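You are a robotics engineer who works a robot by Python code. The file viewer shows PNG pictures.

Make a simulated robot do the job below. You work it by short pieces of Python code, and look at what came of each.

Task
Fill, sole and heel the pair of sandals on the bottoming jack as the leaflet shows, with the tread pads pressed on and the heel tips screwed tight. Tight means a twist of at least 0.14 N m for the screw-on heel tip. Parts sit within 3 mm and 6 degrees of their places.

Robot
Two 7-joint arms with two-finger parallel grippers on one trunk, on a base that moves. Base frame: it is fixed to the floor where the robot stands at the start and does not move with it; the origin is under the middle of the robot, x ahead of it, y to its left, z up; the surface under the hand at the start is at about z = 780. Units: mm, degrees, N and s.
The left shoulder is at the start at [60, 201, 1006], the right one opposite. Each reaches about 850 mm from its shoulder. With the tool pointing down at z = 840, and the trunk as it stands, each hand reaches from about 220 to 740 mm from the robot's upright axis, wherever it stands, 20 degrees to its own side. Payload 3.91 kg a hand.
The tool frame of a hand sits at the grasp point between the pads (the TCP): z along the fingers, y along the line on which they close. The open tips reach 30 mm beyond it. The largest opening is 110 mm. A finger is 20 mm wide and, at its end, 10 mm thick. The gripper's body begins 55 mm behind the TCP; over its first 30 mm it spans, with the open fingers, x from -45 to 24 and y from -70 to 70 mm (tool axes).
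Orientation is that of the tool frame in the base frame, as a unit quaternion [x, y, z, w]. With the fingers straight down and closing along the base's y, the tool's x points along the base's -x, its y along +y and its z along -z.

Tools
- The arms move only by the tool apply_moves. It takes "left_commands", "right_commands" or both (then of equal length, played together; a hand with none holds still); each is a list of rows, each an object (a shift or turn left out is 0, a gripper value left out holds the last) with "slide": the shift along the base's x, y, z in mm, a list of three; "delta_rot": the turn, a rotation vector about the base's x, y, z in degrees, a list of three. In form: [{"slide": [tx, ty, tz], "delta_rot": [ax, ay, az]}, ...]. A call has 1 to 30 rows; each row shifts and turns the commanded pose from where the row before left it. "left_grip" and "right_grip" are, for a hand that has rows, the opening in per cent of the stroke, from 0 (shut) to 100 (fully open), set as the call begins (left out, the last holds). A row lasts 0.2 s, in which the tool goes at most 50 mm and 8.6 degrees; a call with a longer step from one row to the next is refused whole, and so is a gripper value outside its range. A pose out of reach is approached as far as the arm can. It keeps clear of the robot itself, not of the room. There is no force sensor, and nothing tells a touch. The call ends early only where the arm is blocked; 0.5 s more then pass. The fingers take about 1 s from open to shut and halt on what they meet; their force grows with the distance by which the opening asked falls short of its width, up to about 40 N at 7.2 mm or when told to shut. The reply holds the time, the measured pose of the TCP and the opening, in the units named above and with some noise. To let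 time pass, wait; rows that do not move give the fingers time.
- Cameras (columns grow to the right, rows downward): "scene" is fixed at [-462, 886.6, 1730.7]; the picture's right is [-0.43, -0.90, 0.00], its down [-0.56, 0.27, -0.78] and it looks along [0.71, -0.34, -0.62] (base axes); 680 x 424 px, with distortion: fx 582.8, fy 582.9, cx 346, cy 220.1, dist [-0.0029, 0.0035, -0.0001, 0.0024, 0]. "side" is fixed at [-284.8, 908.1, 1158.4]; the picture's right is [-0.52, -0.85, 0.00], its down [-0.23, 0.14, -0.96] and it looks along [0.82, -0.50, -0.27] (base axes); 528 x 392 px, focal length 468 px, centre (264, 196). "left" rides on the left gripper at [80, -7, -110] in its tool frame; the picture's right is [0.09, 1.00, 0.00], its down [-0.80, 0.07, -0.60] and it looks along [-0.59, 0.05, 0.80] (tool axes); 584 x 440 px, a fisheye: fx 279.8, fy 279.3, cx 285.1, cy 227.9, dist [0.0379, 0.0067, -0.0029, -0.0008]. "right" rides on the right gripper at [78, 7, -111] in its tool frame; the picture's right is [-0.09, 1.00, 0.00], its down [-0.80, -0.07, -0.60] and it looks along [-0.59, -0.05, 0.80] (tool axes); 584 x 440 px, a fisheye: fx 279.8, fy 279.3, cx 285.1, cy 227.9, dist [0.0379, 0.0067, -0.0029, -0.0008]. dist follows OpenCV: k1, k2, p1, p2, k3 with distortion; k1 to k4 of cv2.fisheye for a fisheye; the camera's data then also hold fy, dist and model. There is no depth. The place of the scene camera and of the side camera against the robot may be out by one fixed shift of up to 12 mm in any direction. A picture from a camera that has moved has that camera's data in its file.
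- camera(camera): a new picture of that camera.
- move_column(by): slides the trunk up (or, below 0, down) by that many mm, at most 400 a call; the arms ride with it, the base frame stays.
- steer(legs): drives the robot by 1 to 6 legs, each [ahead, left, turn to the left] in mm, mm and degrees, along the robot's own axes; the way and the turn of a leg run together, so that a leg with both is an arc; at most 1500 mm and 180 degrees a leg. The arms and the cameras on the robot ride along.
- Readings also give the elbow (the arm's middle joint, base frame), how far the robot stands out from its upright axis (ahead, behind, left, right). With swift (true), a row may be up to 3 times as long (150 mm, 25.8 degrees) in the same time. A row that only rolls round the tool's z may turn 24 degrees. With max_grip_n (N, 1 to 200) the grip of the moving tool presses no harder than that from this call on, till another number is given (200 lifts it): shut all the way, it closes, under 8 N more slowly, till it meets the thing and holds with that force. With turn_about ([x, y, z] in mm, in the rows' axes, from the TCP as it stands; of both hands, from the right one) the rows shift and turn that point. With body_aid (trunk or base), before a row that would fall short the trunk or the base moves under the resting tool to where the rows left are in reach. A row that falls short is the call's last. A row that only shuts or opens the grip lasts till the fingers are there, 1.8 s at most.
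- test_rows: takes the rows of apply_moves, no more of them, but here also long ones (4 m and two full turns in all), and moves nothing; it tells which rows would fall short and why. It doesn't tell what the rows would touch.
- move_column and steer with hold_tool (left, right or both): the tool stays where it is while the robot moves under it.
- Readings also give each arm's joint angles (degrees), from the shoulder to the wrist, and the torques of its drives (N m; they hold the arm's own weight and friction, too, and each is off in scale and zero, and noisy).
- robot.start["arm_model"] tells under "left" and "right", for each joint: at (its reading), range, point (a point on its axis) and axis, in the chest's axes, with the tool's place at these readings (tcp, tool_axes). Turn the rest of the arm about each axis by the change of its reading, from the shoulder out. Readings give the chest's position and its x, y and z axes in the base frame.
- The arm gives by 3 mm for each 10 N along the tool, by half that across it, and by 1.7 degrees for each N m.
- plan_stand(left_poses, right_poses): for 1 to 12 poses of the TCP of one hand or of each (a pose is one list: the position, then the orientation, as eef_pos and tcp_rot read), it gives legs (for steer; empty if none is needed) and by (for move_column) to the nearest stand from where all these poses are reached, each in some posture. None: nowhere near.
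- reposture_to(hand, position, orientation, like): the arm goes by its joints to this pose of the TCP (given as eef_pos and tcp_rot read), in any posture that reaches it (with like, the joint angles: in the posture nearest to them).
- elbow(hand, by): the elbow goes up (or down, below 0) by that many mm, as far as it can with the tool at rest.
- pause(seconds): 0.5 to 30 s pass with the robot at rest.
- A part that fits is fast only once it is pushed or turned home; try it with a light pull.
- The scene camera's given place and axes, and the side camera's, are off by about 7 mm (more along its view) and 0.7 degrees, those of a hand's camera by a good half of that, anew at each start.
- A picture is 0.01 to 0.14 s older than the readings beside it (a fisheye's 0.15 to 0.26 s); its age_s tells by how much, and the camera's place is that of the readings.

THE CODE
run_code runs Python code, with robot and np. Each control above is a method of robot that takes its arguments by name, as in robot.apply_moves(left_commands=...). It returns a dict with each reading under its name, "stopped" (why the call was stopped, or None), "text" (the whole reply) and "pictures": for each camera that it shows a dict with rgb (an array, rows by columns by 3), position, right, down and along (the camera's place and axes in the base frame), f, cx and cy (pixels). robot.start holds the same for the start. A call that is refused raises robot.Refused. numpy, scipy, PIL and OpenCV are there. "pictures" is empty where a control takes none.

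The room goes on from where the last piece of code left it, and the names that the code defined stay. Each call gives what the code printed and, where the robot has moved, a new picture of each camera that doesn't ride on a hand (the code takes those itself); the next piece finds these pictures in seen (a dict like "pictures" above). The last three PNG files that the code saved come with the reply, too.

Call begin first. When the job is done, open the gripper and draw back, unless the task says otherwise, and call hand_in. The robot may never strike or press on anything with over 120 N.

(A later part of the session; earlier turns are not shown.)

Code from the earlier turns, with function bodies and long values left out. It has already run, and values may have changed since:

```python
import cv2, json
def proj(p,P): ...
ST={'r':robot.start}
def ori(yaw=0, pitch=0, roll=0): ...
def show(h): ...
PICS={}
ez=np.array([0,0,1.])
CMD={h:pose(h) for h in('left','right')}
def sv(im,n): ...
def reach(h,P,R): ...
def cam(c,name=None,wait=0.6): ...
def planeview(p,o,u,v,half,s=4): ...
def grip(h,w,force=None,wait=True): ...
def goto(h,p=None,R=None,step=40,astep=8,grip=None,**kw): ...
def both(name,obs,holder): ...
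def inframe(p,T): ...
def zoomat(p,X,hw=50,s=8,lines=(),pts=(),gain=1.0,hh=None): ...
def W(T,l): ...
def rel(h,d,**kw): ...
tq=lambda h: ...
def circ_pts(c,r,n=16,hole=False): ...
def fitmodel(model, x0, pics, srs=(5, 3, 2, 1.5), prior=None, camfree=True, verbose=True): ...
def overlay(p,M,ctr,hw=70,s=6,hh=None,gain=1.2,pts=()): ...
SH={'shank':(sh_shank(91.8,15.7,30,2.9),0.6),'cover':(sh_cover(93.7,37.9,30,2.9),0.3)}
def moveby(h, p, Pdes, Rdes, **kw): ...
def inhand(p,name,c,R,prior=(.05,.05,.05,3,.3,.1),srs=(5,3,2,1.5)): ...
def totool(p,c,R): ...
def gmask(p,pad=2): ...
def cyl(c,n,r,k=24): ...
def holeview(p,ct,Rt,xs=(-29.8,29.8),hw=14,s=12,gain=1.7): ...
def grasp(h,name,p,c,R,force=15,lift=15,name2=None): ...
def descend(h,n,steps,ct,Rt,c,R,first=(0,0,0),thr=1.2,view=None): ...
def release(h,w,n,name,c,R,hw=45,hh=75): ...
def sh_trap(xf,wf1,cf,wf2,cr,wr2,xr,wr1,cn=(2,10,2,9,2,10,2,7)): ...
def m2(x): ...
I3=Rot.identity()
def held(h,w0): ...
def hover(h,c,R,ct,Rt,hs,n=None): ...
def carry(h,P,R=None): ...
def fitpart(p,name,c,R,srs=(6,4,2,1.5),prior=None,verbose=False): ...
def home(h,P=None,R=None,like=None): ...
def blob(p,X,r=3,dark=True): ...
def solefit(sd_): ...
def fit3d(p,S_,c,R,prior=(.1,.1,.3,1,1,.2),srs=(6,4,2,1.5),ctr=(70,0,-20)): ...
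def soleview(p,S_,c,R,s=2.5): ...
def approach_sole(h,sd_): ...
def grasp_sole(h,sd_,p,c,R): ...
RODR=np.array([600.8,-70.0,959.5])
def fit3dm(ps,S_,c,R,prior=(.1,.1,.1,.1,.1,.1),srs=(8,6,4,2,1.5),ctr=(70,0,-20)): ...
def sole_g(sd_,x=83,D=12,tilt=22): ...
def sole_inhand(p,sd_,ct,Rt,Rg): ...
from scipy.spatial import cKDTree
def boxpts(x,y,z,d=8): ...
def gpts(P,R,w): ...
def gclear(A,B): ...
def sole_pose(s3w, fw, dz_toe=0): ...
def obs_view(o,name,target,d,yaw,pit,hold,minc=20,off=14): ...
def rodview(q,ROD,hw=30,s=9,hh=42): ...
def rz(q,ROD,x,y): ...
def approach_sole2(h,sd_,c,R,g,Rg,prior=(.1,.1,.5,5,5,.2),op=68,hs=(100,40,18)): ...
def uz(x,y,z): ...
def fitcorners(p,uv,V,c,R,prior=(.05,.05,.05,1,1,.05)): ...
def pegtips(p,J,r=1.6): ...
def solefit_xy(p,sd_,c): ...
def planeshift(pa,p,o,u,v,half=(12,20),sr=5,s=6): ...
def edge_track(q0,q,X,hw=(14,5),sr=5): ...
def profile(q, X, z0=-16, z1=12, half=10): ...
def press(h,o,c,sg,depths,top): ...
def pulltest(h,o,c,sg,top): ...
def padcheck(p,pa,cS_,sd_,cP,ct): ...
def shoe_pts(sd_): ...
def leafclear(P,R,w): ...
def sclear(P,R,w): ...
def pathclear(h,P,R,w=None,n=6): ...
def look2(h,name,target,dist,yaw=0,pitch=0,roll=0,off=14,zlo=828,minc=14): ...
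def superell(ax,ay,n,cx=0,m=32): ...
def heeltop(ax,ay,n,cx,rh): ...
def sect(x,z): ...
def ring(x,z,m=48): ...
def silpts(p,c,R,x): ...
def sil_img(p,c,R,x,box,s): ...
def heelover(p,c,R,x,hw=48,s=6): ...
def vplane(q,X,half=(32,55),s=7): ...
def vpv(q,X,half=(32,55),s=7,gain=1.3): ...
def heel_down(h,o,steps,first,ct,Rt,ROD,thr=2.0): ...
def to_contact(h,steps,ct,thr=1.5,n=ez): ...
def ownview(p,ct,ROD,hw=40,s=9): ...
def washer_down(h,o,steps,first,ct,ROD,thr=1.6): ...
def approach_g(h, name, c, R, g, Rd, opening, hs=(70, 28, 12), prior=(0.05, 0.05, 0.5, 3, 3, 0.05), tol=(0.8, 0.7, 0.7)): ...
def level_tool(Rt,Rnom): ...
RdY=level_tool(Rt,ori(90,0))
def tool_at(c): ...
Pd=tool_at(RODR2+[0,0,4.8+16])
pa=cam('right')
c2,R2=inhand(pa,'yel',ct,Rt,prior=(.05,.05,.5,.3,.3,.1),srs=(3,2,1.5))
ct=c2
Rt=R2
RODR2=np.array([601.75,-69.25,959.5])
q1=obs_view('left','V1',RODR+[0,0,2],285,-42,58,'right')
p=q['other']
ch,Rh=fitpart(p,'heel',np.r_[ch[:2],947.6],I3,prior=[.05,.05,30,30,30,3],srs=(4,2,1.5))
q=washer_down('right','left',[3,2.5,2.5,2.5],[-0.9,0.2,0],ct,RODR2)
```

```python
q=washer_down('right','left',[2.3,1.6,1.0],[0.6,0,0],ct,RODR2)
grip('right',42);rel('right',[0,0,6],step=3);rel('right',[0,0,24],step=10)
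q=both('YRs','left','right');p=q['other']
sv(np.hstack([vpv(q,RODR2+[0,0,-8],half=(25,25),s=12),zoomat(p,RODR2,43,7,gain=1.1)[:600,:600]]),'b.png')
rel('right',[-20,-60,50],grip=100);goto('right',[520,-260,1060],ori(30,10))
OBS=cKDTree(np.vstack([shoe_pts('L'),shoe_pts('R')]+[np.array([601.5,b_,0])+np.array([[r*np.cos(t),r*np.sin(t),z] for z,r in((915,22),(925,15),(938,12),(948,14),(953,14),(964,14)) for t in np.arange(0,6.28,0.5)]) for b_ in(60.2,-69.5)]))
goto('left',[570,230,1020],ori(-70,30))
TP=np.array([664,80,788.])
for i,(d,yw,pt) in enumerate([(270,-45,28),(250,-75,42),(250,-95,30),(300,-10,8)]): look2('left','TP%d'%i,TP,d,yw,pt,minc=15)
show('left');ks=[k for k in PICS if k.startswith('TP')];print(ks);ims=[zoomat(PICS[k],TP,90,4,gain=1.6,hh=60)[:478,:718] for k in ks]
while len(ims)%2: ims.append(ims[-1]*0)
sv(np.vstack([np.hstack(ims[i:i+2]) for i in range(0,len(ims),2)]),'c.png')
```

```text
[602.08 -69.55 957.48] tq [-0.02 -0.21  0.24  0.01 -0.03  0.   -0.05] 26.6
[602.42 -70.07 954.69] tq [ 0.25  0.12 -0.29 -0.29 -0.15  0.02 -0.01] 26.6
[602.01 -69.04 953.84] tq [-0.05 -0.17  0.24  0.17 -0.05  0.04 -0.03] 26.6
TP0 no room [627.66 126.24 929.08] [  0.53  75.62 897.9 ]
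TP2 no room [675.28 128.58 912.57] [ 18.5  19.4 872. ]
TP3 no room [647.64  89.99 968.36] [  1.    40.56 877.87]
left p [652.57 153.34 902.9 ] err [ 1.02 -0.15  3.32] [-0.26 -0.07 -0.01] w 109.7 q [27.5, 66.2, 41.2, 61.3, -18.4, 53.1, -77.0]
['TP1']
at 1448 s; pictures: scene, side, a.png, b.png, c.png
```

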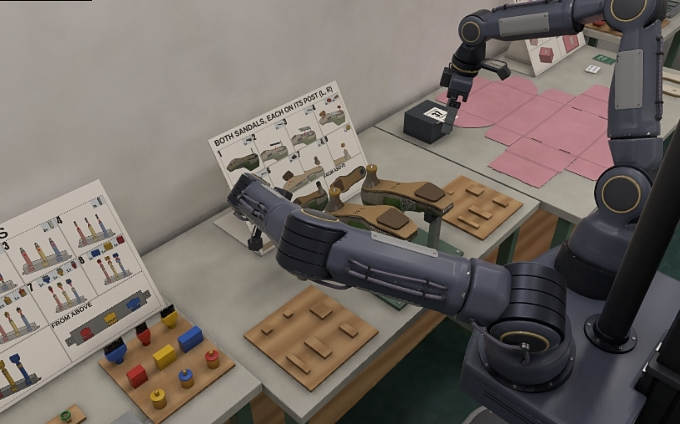

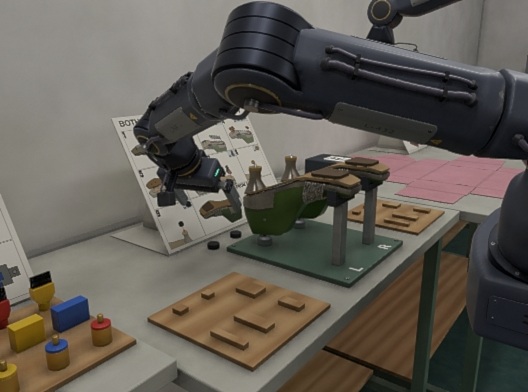

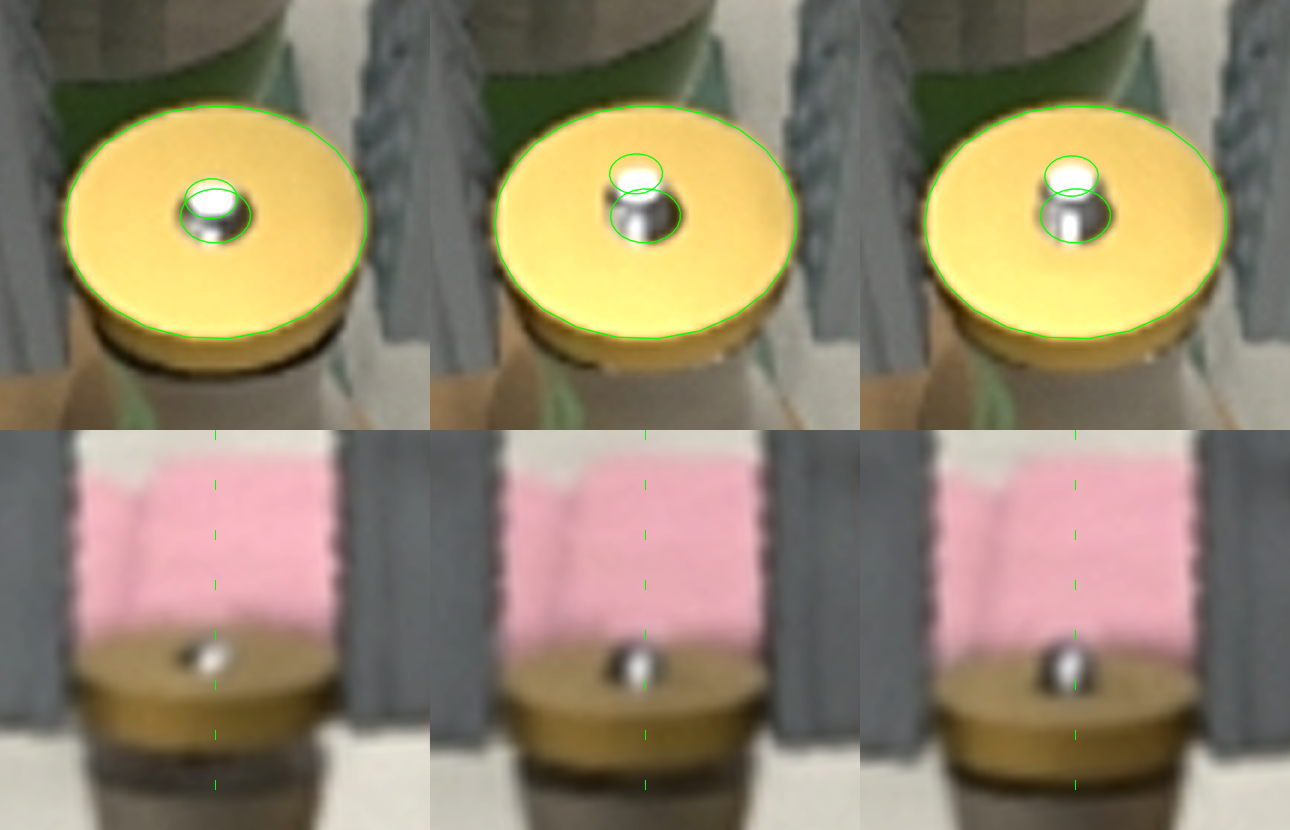

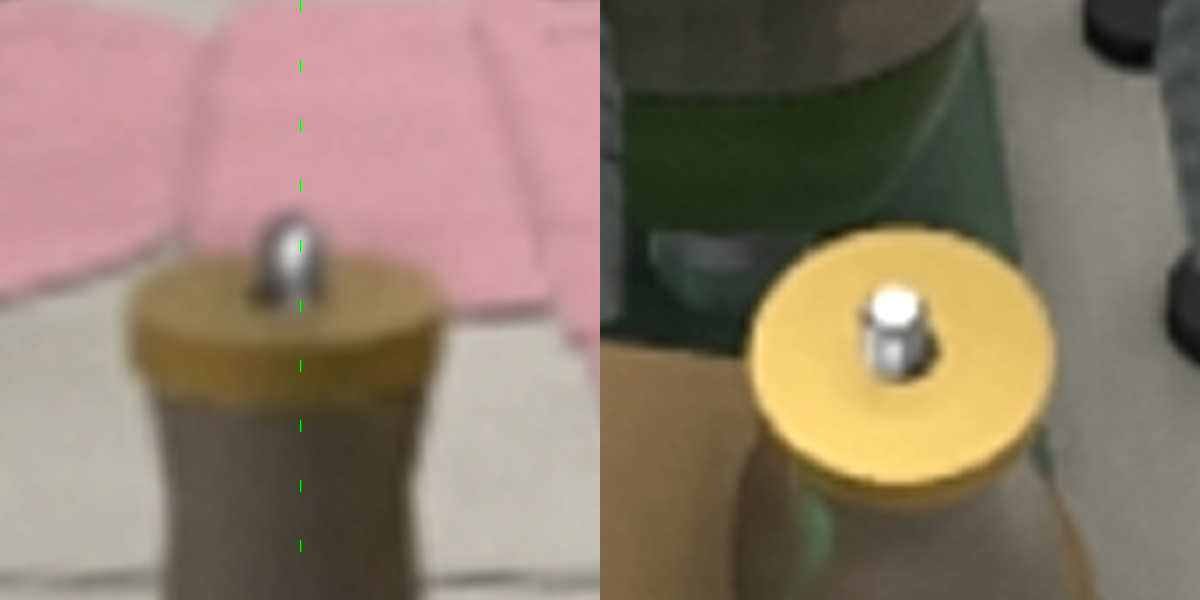

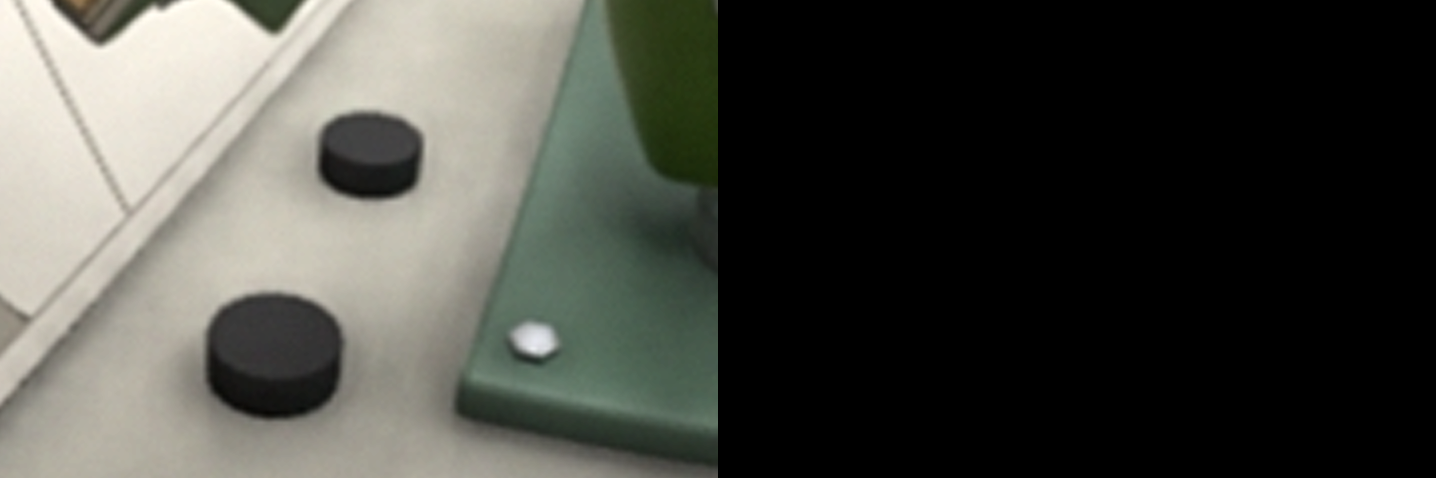

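```python
print({h:[(j['range'],j['at']) for j in robot.start['arm_model'][h]['joints']] if 'joints' in robot.start['arm_model'][h] else robot.start['arm_model'][h].keys() for h in('left','right')})
goto('left',[600,220,1000],ori(-60,25));goto('left',[450,200,1040],ori(0,0),grip=36/1.1)
tg=np.array([440,200,1150.])
qa=obs_view('right','GA',tg,330,90,76,'left')
goto('left',[450,200,1040],ori(-90,0));qb=both('GB','right','left')
def toolplane(q,u,half=(150,190),s=2.6,zc=-140):
    qt=inframe(q,q['other']['T']);im=planeview(qt,[0,0,zc],u,[0,0,-1],half,s);im=np.clip(im*1.5,0,255).astype(np.uint8)
    for x in range(-140,150,20): cv2.line(im,(int((x+half[0])*s),0),(int((x+half[0])*s),im.shape[0]),(0,255,0) if x else (255,0,0),1);cv2.putText(im,str(x),(int((x+half[0])*s)+1,12),0,0.35,(255,255,0))
    for z in range(40,-330,-20): y=int((z-zc+half[1])*s);cv2.line(im,(0,y),(im.shape[1],y),(0,255,0) if z else (255,0,0),1);cv2.putText(im,str(z),(1,y-2),0,0.35,(255,255,0))
    return im,qt['position']
a,pa_=toolplane(qa,[1,0,0]);b,pb_=toolplane(qb,[0,1,0]);print(pa_,pb_);sv(np.hstack([a,b]),'a.png')
```

```text
{'left': dict_keys(['at', 'range', 'point', 'axis', 'slides', 'tcp', 'tool_axes']), 'right': dict_keys(['at', 'range', 'point', 'axis', 'slides', 'tcp', 'tool_axes'])}
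[  10.45 -322.59 -116.59] [-324.78  -10.35 -110.79]
at 1462 s; pictures: scene, side, a.png
```

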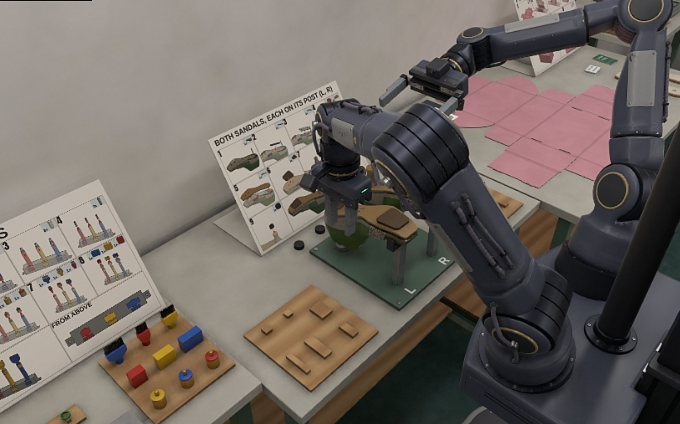

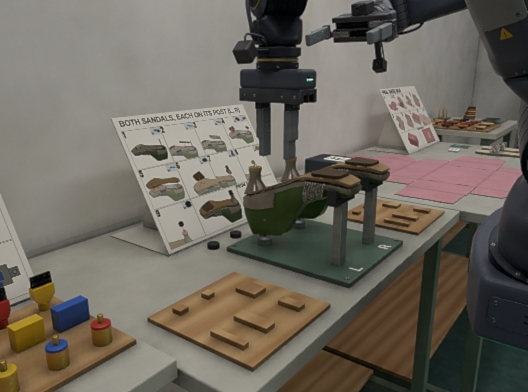

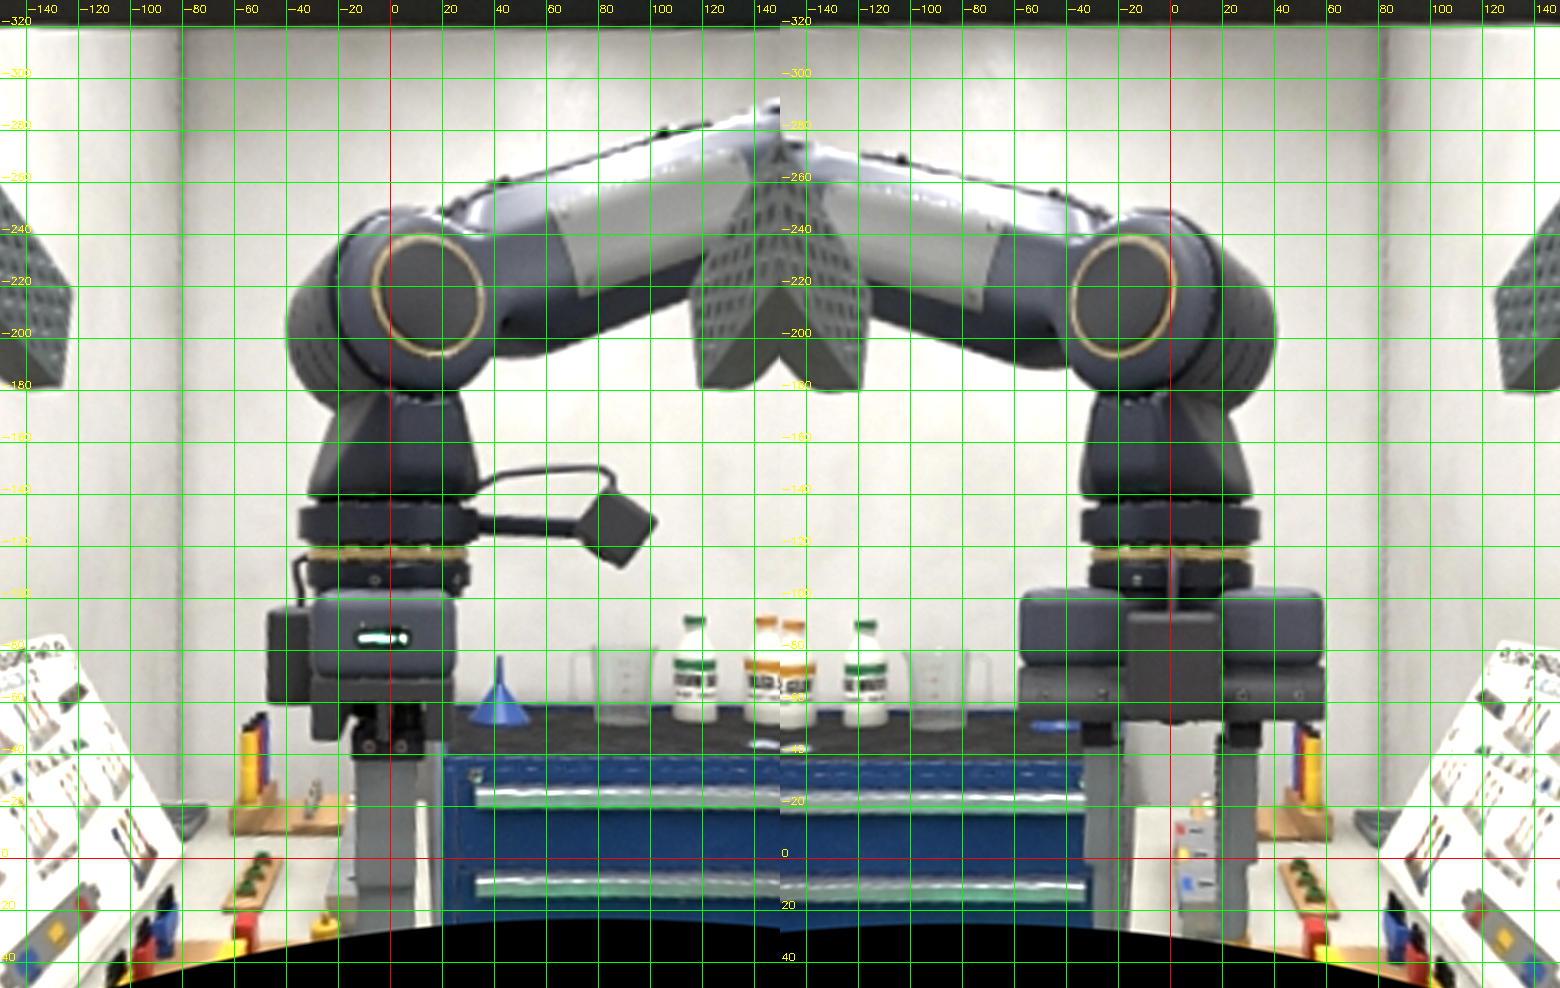

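```python
def cylpts(r,z0,z1,n=16,d=10): return np.array([[r*np.cos(t),r*np.sin(t),z] for z in np.linspace(z0,z1,int(abs(z1-z0)/d)+2) for t in np.arange(n)/n*2*np.pi])
GB_=np.vstack([boxpts((-26,24),(-55,55),(-103,-55),7),boxpts((-46,-25),(-17,17),(-98,-57),7),cylpts(35,-103,-175),cylpts(50,-175,-255,20),boxpts((70,103),(-23,23),(-153,-109),7),boxpts((33,70),(-12,12),(-153,-124),8)])
def gpts(P,R,w):
    L_=[boxpts((-10,10),(s*w/2,s*(w/2+11))[::s],(8,30),4) for s in(1,-1)]+[boxpts((-11,11),(s*w/2,s*(w/2+16))[::s],(-55,8),6) for s in(1,-1)]
    return P+R.apply(np.vstack(L_+[GB_]))
for k in['left','right']: print(np.round(robot.start['arm_model'][k]['range'],0).tolist())
TIPS=[]
for c0 in([663,116,791],[665,38,791]):
    ks=['TP1','J0','J1','J3','Lh0','W0'] ;ks=[k for k in ks if 15<proj(PICS[k],np.array(c0,float))[1]<250 and 60<proj(PICS[k],np.array(c0,float))[0]<520]
    TIPS.append((c0,ks))
print(TIPS)
sv(np.vstack([np.hstack([zoomat(PICS[k],np.array(c0,float),28,5,[cyl(np.array(c0,float),[0,0,1],13),cyl(np.array(c0,float)-[0,0,11],[0,0,1],13)],gain=1.8)[:278,:278] for k in ['TP1','J0','J1','J3','Lh0','W0']]) for c0,_ in TIPS]),'a.png')
```

```text
[[-129.0, 129.0], [-84.0, 118.0], [-147.0, 147.0], [2.0, 152.0], [-164.0, 164.0], [-115.0, 115.0], [-172.0, 172.0]]
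[[-129.0, 129.0], [-84.0, 118.0], [-147.0, 147.0], [2.0, 152.0], [-164.0, 164.0], [-115.0, 115.0], [-172.0, 172.0]]
[([663, 116, 791], ['TP1', 'J0', 'J1', 'J3', 'Lh0', 'W0']), ([665, 38, 791], ['TP1', 'J0', 'J1', 'J3', 'Lh0', 'W0'])]
at 1462 s; pictures: a.png
```

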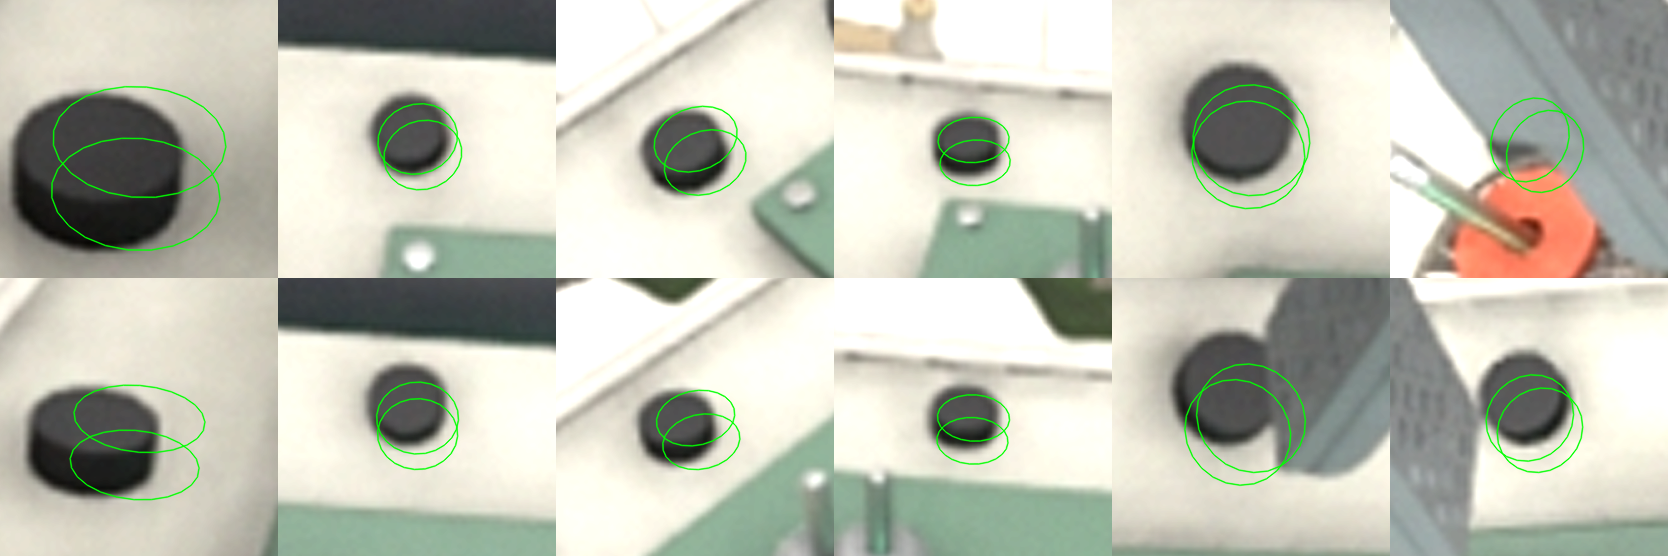

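```python
TIP=[]
for c0,ks in(([669,118,790.5],['TP1','J0','J1','J3','Lh0']),([674,41,790.5],['TP1','J0','J1','J3','W0'])):
    c0=np.array(c0,float);mdl=lambda x:[(c0+x[:3],I3,circ_pts((0,0),x[3],32),x[4])]
    x,pc_=fitmodel(mdl,[0,0,0,12.8,10.3],[PICS[k] for k in ks],srs=(5,3,2,1.5),prior=[.05,.05,.2,.2,.2]);print(c0+x[:3],x[3:]);TIP.append((c0+x[:3],pc_,mdl(x)))
sv(np.vstack([np.hstack([overlay(p_,M,c_,24,6,gain=1.6)[:286,:286] for p_ in pc_]) for c_,pc_,M in TIP]),'a.png')
def jackclear(P,R,w):
    q=gpts(P,R,w);d=np.sqrt(np.maximum(q[:,0]-636,0)**2+np.maximum(np.abs(q[:,1]+5)-120,0)**2+np.maximum(q[:,2]-795,0)**2);return d.min()
for c_,_,_ in TIP:
    res=[]
    for yw in range(-100,101,10):
        for pt in range(-20,41,5):
            Rd=ori(yw,pt);ax=Rd.apply(ez);tipc=np.r_[c_[:2],782.5+10*abs(np.sin(np.radians(pt)))];Pd=tipc-ax*30
            cl=[sclear(Pd+[0,0,dz],Rd,38) for dz in(0,25,60)];m=min(min(x[0],x[1]) for x in cl);res.append((m,yw,pt,cl[0][0],cl[0][1]))
    res.sort(reverse=True)
    for r_ in res[:14]:
        Rd=ori(r_[1],r_[2]);Pd=np.r_[c_[:2],784]-Rd.apply(ez)*30;print(np.round(r_,1),reach('left',Pd,Rd)[0])
    print([np.round(r_,0).tolist() for r_ in res if r_[2]==0 and r_[1] in(-90,-60,-30,0,20,30,40,60,90)])
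```

```text
edges 160 med res 0.094
[667.96 120.02 788.75] [12.54  9.77]
edges 154 med res 0.104
[673.13  41.67 789.08] [12.45  9.99]
[ 20.4   0.  -10.   22.9  20.4] False
[18.8  0.  -5.  18.8 22.8] True
[ 18.5 -10.  -10.   29.6  18.5] False
[ 18.4 -10.   -5.   22.   18.4] True
[ 14.6 -20.  -10.   20.6  14.6] False
[ 14.  -50.   40.   21.2  14. ] True
[ 13.8 -10.    0.   13.8  18.4] True
[ 13.  -50.   35.   17.9  13. ] True
[ 12.5 -20.   -5.   12.5  14.5] True
[ 12.4   0.  -15.   23.   12.4] False
[ 12.3 -60.   40.   32.1  12.3] True
[ 12.3 -40.   40.   12.6  16.4] True
[ 12.  -50.   30.   14.4  12. ] True
[ 11.4 -60.   35.   26.7  11.4] True
[[9.0, 0.0, 0.0, 9.0, 23.0], [6.0, -30.0, 0.0, 6.0, 11.0], [6.0, 90.0, 0.0, 11.0, 6.0], [6.0, -90.0, 0.0, 10.0, 6.0], [5.0, -60.0, 0.0, 8.0, 5.0], [2.0, 20.0, 0.0, 2.0, 14.0], [2.0, 30.0, 0.0, 2.0, 11.0], [1.0, 40.0, 0.0, 2.0, 8.0], [1.0, 60.0, 0.0, 2.0, 5.0]]
[  6.9  30.  -15.   15.4   6.9] False
[  6.7  30.  -10.   15.3   6.7] False
[ 6.6 30.  -5.  11.8  6.6] True
[ 5.9 20.   0.   5.9 10. ] True
[  5.8  20.  -10.    6.   10.2] False
[ 5.1 20.  -5.   5.1 10.1] True
[  4.9  20.  -15.    4.9   6.4] False
[  4.  40. -15.  18.   4.] False
[  3.9  40.  -10.   10.7   3.9] False
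[ 3.8 40.  -5.   4.4  3.8] True
[ 3.5 30.   0.   3.5  6.6] True
[  3.2 -40.  -15.    3.2   4. ] False
[  3.1 -40.    0.    3.3   3.8] True
[ 3.  80.  20.   3.2  3. ] True
[[6.0, 20.0, 0.0, 6.0, 10.0], [4.0, 30.0, 0.0, 4.0, 7.0], [3.0, 40.0, 0.0, 3.0, 4.0], [3.0, 0.0, 0.0, 3.0, 18.0], [1.0, -30.0, 0.0, 2.0, 7.0], [1.0, 90.0, 0.0, 2.0, 1.0], [1.0, -90.0, 0.0, 1.0, 1.0], [0.0, 60.0, 0.0, 2.0, 0.0], [0.0, -60.0, 0.0, 4.0, 0.0]]
at 1462 s; pictures: scene, side, a.png
```

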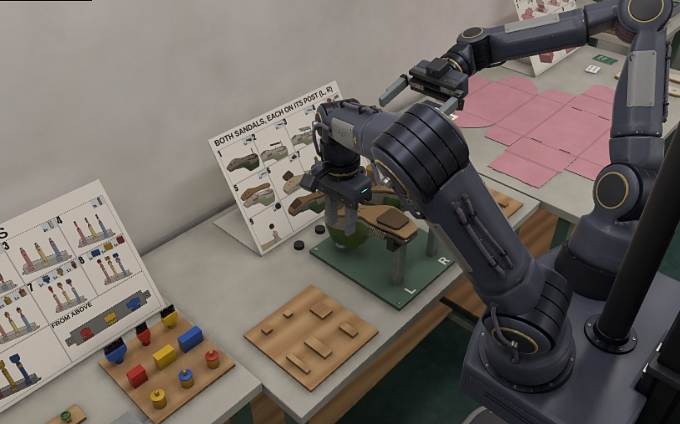

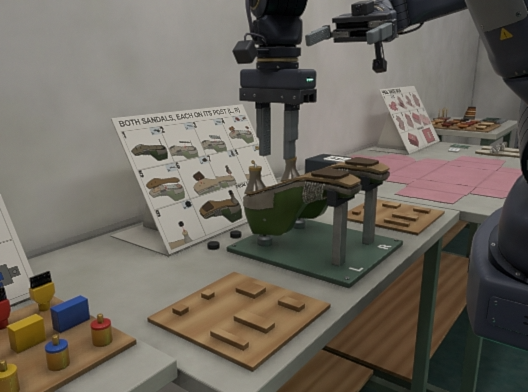

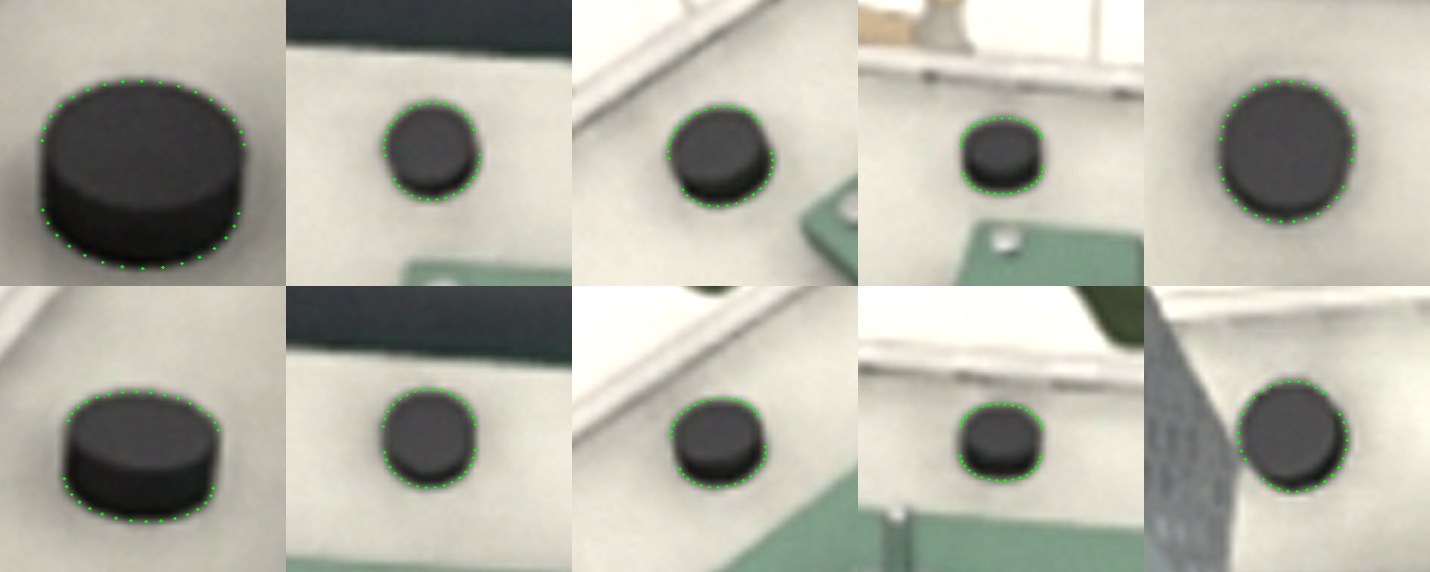

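```python
def gridview(p,o,u,v,half,s,ax0,ax1,gain=1.2,d=10):
    im=np.clip(planeview(p,o,u,v,half,s)*gain,0,255).astype(np.uint8)
    for x in np.arange(np.ceil((o[ax0]-half[0])/d)*d,o[ax0]+half[0],d):
        X=int((np.sign(u[ax0])*(x-o[ax0])+half[0])*s);im[::3,min(X,im.shape[1]-1)]=(0,200,0);cv2.putText(im,'%d'%x,(X+1,12),0,0.35,(255,0,0))
    for y in np.arange(np.ceil((o[ax1]-half[1])/d)*d,o[ax1]+half[1],d):
        Y=int((half[1]-np.sign(v[ax1])*(y-o[ax1]))*s);im[min(Y,im.shape[0]-1),::3]=(0,200,0);cv2.putText(im,'%d'%y,(1,Y-2),0,0.35,(255,0,0))
    return im
o=np.array([680,70,780.])
a=[gridview(PICS[k],o,[0,-1,0],[1,0,0],(100,55),4,1,0) for k in('TP1','J1','J3','Lh0')]
sv(np.vstack([np.hstack(a[:2]),np.hstack(a[2:])]),'a.png')
sv(np.hstack([gridview(PICS[k],np.array([590,b_,880.]),[1,0,0],[0,0,1],(60,95),4,0,2) for k,b_ in(('W1',-70),('V2',-70),('HL3',60))]),'b.png')
```

```text
at 1462 s; pictures: a.png, b.png
```

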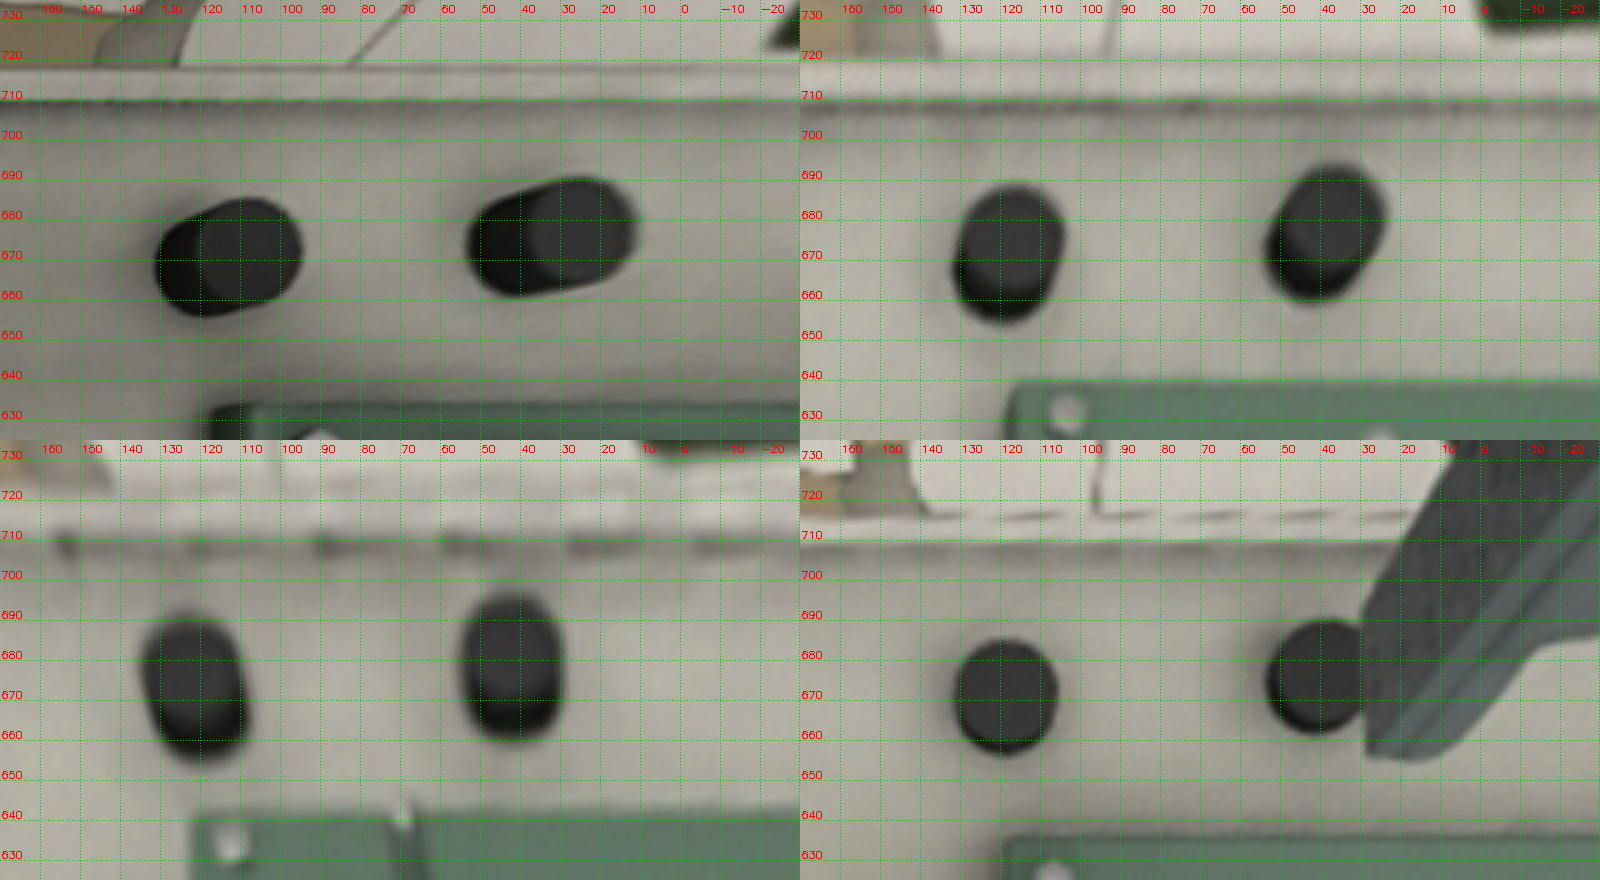

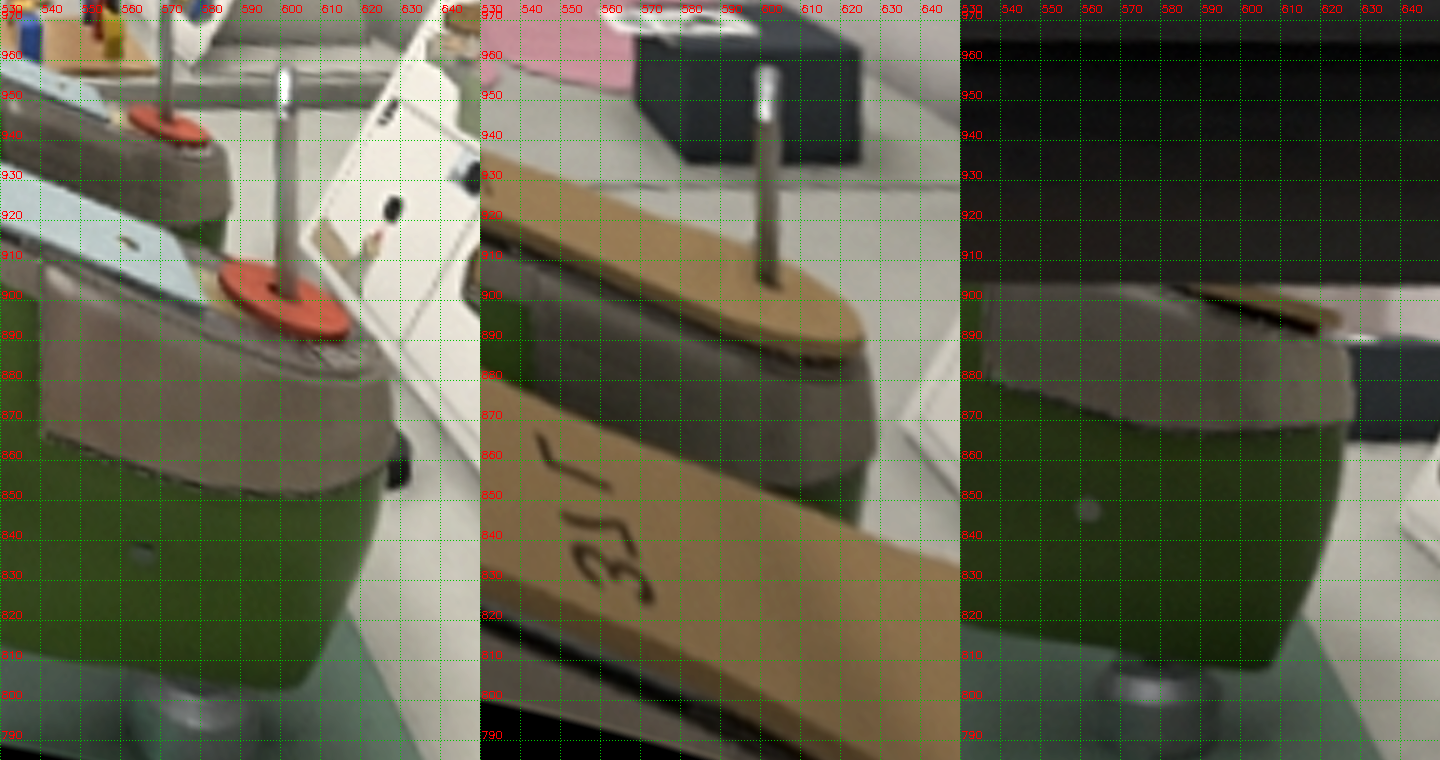

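```python
def leafclear(P,R,w):
    q=gpts(P,R,w);d1=(708+(q[:,2]-780)*0.6-q[:,0])*0.857;d2=np.maximum(np.abs(q[:,1]-3)-215,0);d3=np.maximum(q[:,2]-1065,0)
    return np.where((d2>0)|(d3>0),np.sqrt(np.maximum(d1,0)**2+d2**2+d3**2),d1).min()
def rear(bc): return np.array([[599+x,bc+y,z] for x,y in superell(30,31,2.3,0,36)[0] if x>-25 for z in np.arange(835,897,6)])
def heelpts(bc,top): return np.array([601.5,bc,0])+np.array([[x,y,z] for z,ax,ay in((900,18,24),(910,16.5,21),(917,14.5,17.5),(923,12.5,14),(930,11,11),(936,11,11),(942,12,12),(947,13.5,13.5),(952,13.5,13.5),(958,top,top),(963,top,top)) for x,y in superell(ax,ay,2.4,0,20)[0]])
def mkobs(tl,tr): return cKDTree(np.vstack([shoe_pts('L'),shoe_pts('R'),rear(60.2),rear(-69.8),heelpts(60.2,tl),heelpts(-69.6,tr),boxpts((600,634),(-125,120),(789,790),6)]))
OBS=mkobs(13,13)
for ti,(c_,_,_) in enumerate(TIP):
    res=[]
    for yw in list(range(-100,101,5))+[160,170,180,190,200]:
        for pt in np.arange(-12.5,31,2.5):
            Rd=ori(yw,pt);ax=Rd.apply(ez);tipc=np.r_[c_[:2],782+10*abs(np.sin(np.radians(pt)))];Pd=tipc-ax*30
            cl=[sclear(Pd+[0,0,dz],Rd,35) for dz in(0,25,60)];m=min(min(x[0],x[1]) for x in cl);res.append((m,yw,pt,cl[0][0],cl[0][1]))
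    res.sort(reverse=True)
    for r_ in res[:12]:
        Rd=ori(r_[1],r_[2]);Pd=np.r_[c_[:2],784]-Rd.apply(ez)*30;print(ti,np.round(r_,1),reach('left',Pd,Rd)[0],reach('right',Pd,Rd)[0] if ti else '')
    print([np.round(r_,0).tolist() for r_ in res if r_[2]==0][:8])
```

```text
0 [ 23.5   0.  -10.   23.5  24.4] False 
0 [23.4  0.  -7.5 23.4 26.8] True 
0 [ 22.2  -5.  -10.   22.2  23.3] False 
0 [21.8 -5.  -7.5 21.8 24.7] True 
0 [ 20.4   0.  -12.5  23.5  20.4] False 
0 [ 19.7 -10.  -10.   19.7  22.7] False 
0 [ 19.3  -5.  -12.5  22.1  19.3] False 
0 [ 18.7 -10.  -12.5  19.7  18.7] False 
0 [18.4  0.  -5.  18.4 26.8] True 
0 [18.2 -5.  -5.  18.2 24.7] True 
0 [ 17.7   5.  -12.5  17.7  19.3] False 
0 [ 17.5 -10.   -7.5  17.5  22.7] True 
[[13.0, 180.0, 0.0, 13.0, 19.0], [12.0, 190.0, 0.0, 12.0, 16.0], [11.0, -5.0, 0.0, 11.0, 25.0], [11.0, 200.0, 0.0, 11.0, 17.0], [9.0, 0.0, 0.0, 9.0, 27.0], [7.0, -10.0, 0.0, 7.0, 23.0], [6.0, 90.0, 0.0, 6.0, 11.0], [5.0, 10.0, 0.0, 5.0, 23.0]]
1 [ 11.5  30.  -12.5  14.9  11.5] False False
1 [ 11.4  30.  -10.   14.7  11.4] False False
1 [10.8 30.  -7.5 10.8 11.3] False False
1 [ 10.7  25.  -12.5  10.7  13. ] False False
1 [ 10.4  25.  -10.   10.4  12.9] False False
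1 [10.1 25.  -7.5 10.1 12.9] False False
1 [10.1 25.  -5.  10.3 12.9] True False
1 [ 10.1  35.  -12.5  13.8  10.1] False False
1 [ 10.   35.  -10.   10.1  10. ] False False
1 [  8.8  40.  -12.5   9.4   8.8] False False
1 [ 8.2 25.  -2.5  8.4 12.8] True False
1 [ 7.1 30.  -5.   7.2 11.3] True False
[[6.0, -50.0, 0.0, 6.0, 7.0], [5.0, 20.0, 0.0, 5.0, 15.0], [4.0, 25.0, 0.0, 4.0, 13.0], [3.0, -55.0, 0.0, 3.0, 6.0], [2.0, -45.0, 0.0, 3.0, 8.0], [2.0, 35.0, 0.0, 2.0, 10.0], [2.0, 180.0, 0.0, 2.0, 14.0], [2.0, 5.0, 0.0, 2.0, 20.0]]
at 1462 s; pictures: scene, side
```

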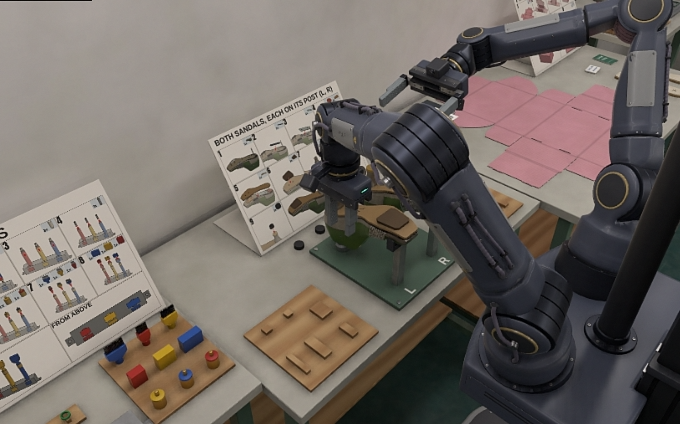

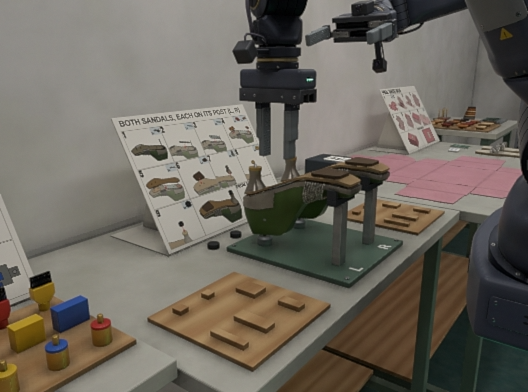

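```python
SH['tip']=(circ_pts((0,0),12.5,32),9.9)
GB_=np.vstack([boxpts((-26,24),(-55,55),(-103,-55),6),boxpts((-46,-25),(-17,17),(-98,-57),7),cylpts(35,-103,-175),cylpts(50,-175,-255,20),boxpts((70,103),(-22,8),(-153,-109),6),boxpts((33,70),(-12,8),(-153,-124),8)])
goto('right',[450,-280,1060],ori(20,10))
c1=np.array([668.0,120.0,789.3]);Rd=ori(0,-5);ax=Rd.apply(ez);gT=np.array([0,0,-9.9+2.6])-ax*30
goto('left',[560,220,960],ori(0,0),grip=38/1.1);show('left')
W1_=[[640,190,880],c1+gT-ax*70]
for P_ in W1_:
    cl=pathclear('left',P_,Rd,38,10);ok=reach('left',P_,Rd)[0];print(P_,cl,ok);assert ok and min(cl[:2])>14;goto('left',P_,Rd,step=20)
print(pathclear('left',c1+gT,Rd,38,8),reach('left',c1+gT,Rd));show('left')
p,c,R=approach_g('left','tip',c1,I3,gT,Rd,38,hs=(70,28,13),prior=(.05,.05,1.0,30,30,.05))
sv(overlay(p,[(c,R,*SH['tip'])],c,60,5,gain=1.6),'a.png');print(tq('left'))
```

```text
left p [561.15 219.33 960.6 ] err [ 1.15 -0.67  0.6 ] [0.13 0.09 0.08] w 37.6 q [1.7, 42.8, 5.8, 77.8, -27.1, 63.4, 15.8]
[640, 190, 880] [ 59.46  87.58 849.24] True
[676.72 120.   881.62] [ 38.48  56.95 849.4 ] True
[ 18.17  26.32 781.13] (True, 'every row is in reach')
left p [677.86 119.13 883.4 ] err [ 1.14 -0.87  1.78] [-0.12 -0.19  0.22] w 37.6 q [-6.4, 80.3, 5.6, 23.5, -24.6, 84.7, 12.8]
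0 part [668.77 119.89 789.36] [-0.  0.  0.] err [ -0.77  -0.6  -29.29] bias 0.15
1 part [668.56 120.12 789.39] [-0.  0.  0.] err [  0.28   0.8  -13.52] bias 0.31
2 part [667.98 121.04 789.44] [-0.  0.  0.] err [-0.71  0.13 -1.08] bias 0.23
3 part [668.4  119.53 789.48] [-0.  0.  0.] err [-0.59 -0.02  0.73] bias 0.27
4 part [667.86 120.08 789.53] [-0.  0.  0.] err [ 0.87 -0.39 -0.01] bias 0.18
5 part [668.2  119.69 789.57] [-0.  0.  0.] err [ 0.16  0.08 -0.41] bias 0.23
left p [671.04 119.57 812.1 ] err [ 0.56 -0.51 -0.01] [-0.08 -0.55  0.21] w 37.6 q [-4.3, 84.0, 4.6, 28.2, -24.9, 75.8, 13.8]
[ -8.26 -20.32   0.74  -4.68   0.17   0.23  -0.04]
at 1479 s; pictures: scene, side, a.png
```

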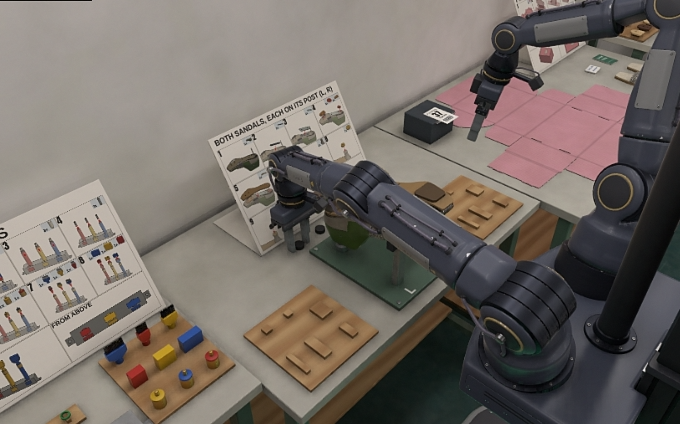

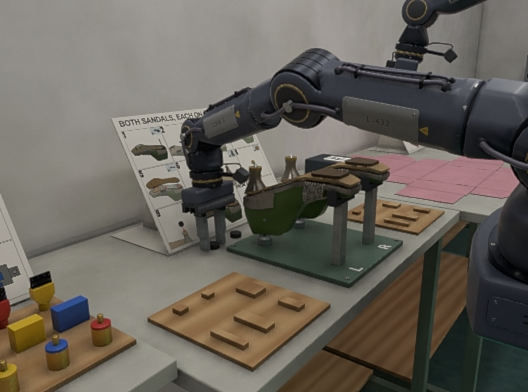

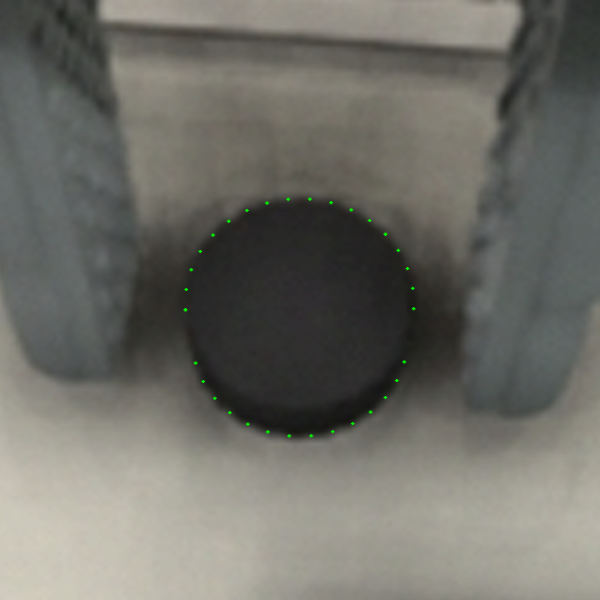

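```python
def stage(h,p,c,R,dest,way):
    ct,Rt=totool(p,c,R);P0,Rd=CMD[h];w=grip(h,0,force=10);rel(h,[0,0,12],step=4);p2=cam(h);ST['w0']=p2['w'];print('w',p2['w']);assert 22<p2['w']<27
    c2,R2=inhand(p2,'tip',ct,Rt,prior=(.05,.05,.5,2,2,.1),srs=(4,2,1.5));print(ct,c2,ST['bias'])
    for P_,R_ in way:
        cl=pathclear(h,P_,R_,25,10);print(P_,cl);assert min(cl[:2])>6;goto(h,P_,R_,step=10,astep=3);held(h,ST['w0'])
    Rd=CMD[h][1];goto(h,np.array(dest)-Rd.apply(ct)+[0,0,4],Rd,step=10);held(h,ST['w0'])
    p=to_contact(h,[2,1,0.8,0.8,0.8,0.8],ct);rel(h,[0,0,0.4]);grip(h,40);rel(h,[0,0,8],step=4);rel(h,[0,0,16],step=8)
    p=cam(h);c,R=fitpart(p,'tip',W(p['T'],ct)*[1,1,0]+[0,0,789.5],I3,prior=[.05,.05,1,30,30,.05],srs=(8,4,2,1.5));print('staged',c);sv(overlay(p,[(c,R,*SH['tip'])],c,60,5,gain=1.6),'a.png');return c
T1=stage('left',p,c,R,[595,300,789.5],[([665,175,826],Rd),([600,290,826],Rd)])
```

```text
w 25.0
[ 0.67 -0.07 23.13] [ 1.27  0.21 21.65] 0.01065143308182329
[665, 175, 826] [ 22.38  33.29 793.54]
[600, 290, 826] [ 45.17  43.96 795.24]
[595.3  299.58 792.4 ] [-0.01 -0.57 -0.17  0.59 -0.02 -0.02  0.03] 25.0
[596.2  299.9  791.87] [-0.05 -0.71 -0.18  0.66 -0.04 -0.07  0.03] 25.0
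[595.33 299.42 790.16] [-0.23 -0.47 -0.37  0.58 -0.04 -0.06  0.05] 25.0
[596.82 299.75 789.82] [-0.08 -0.64 -0.07  0.57 -0.01 -0.03  0.04] 25.0
[596.44 299.59 789.39] [ 0.34  0.02 -0.82  0.94 -0.07  0.09  0.02] 25.0
[595.75 299.65 789.48] [ 0.59  0.88 -0.69  1.66 -0.04  0.34  0.03] 25.0
staged [596.05 300.05 789.55]
at 1498 s; pictures: scene, side, a.png
```

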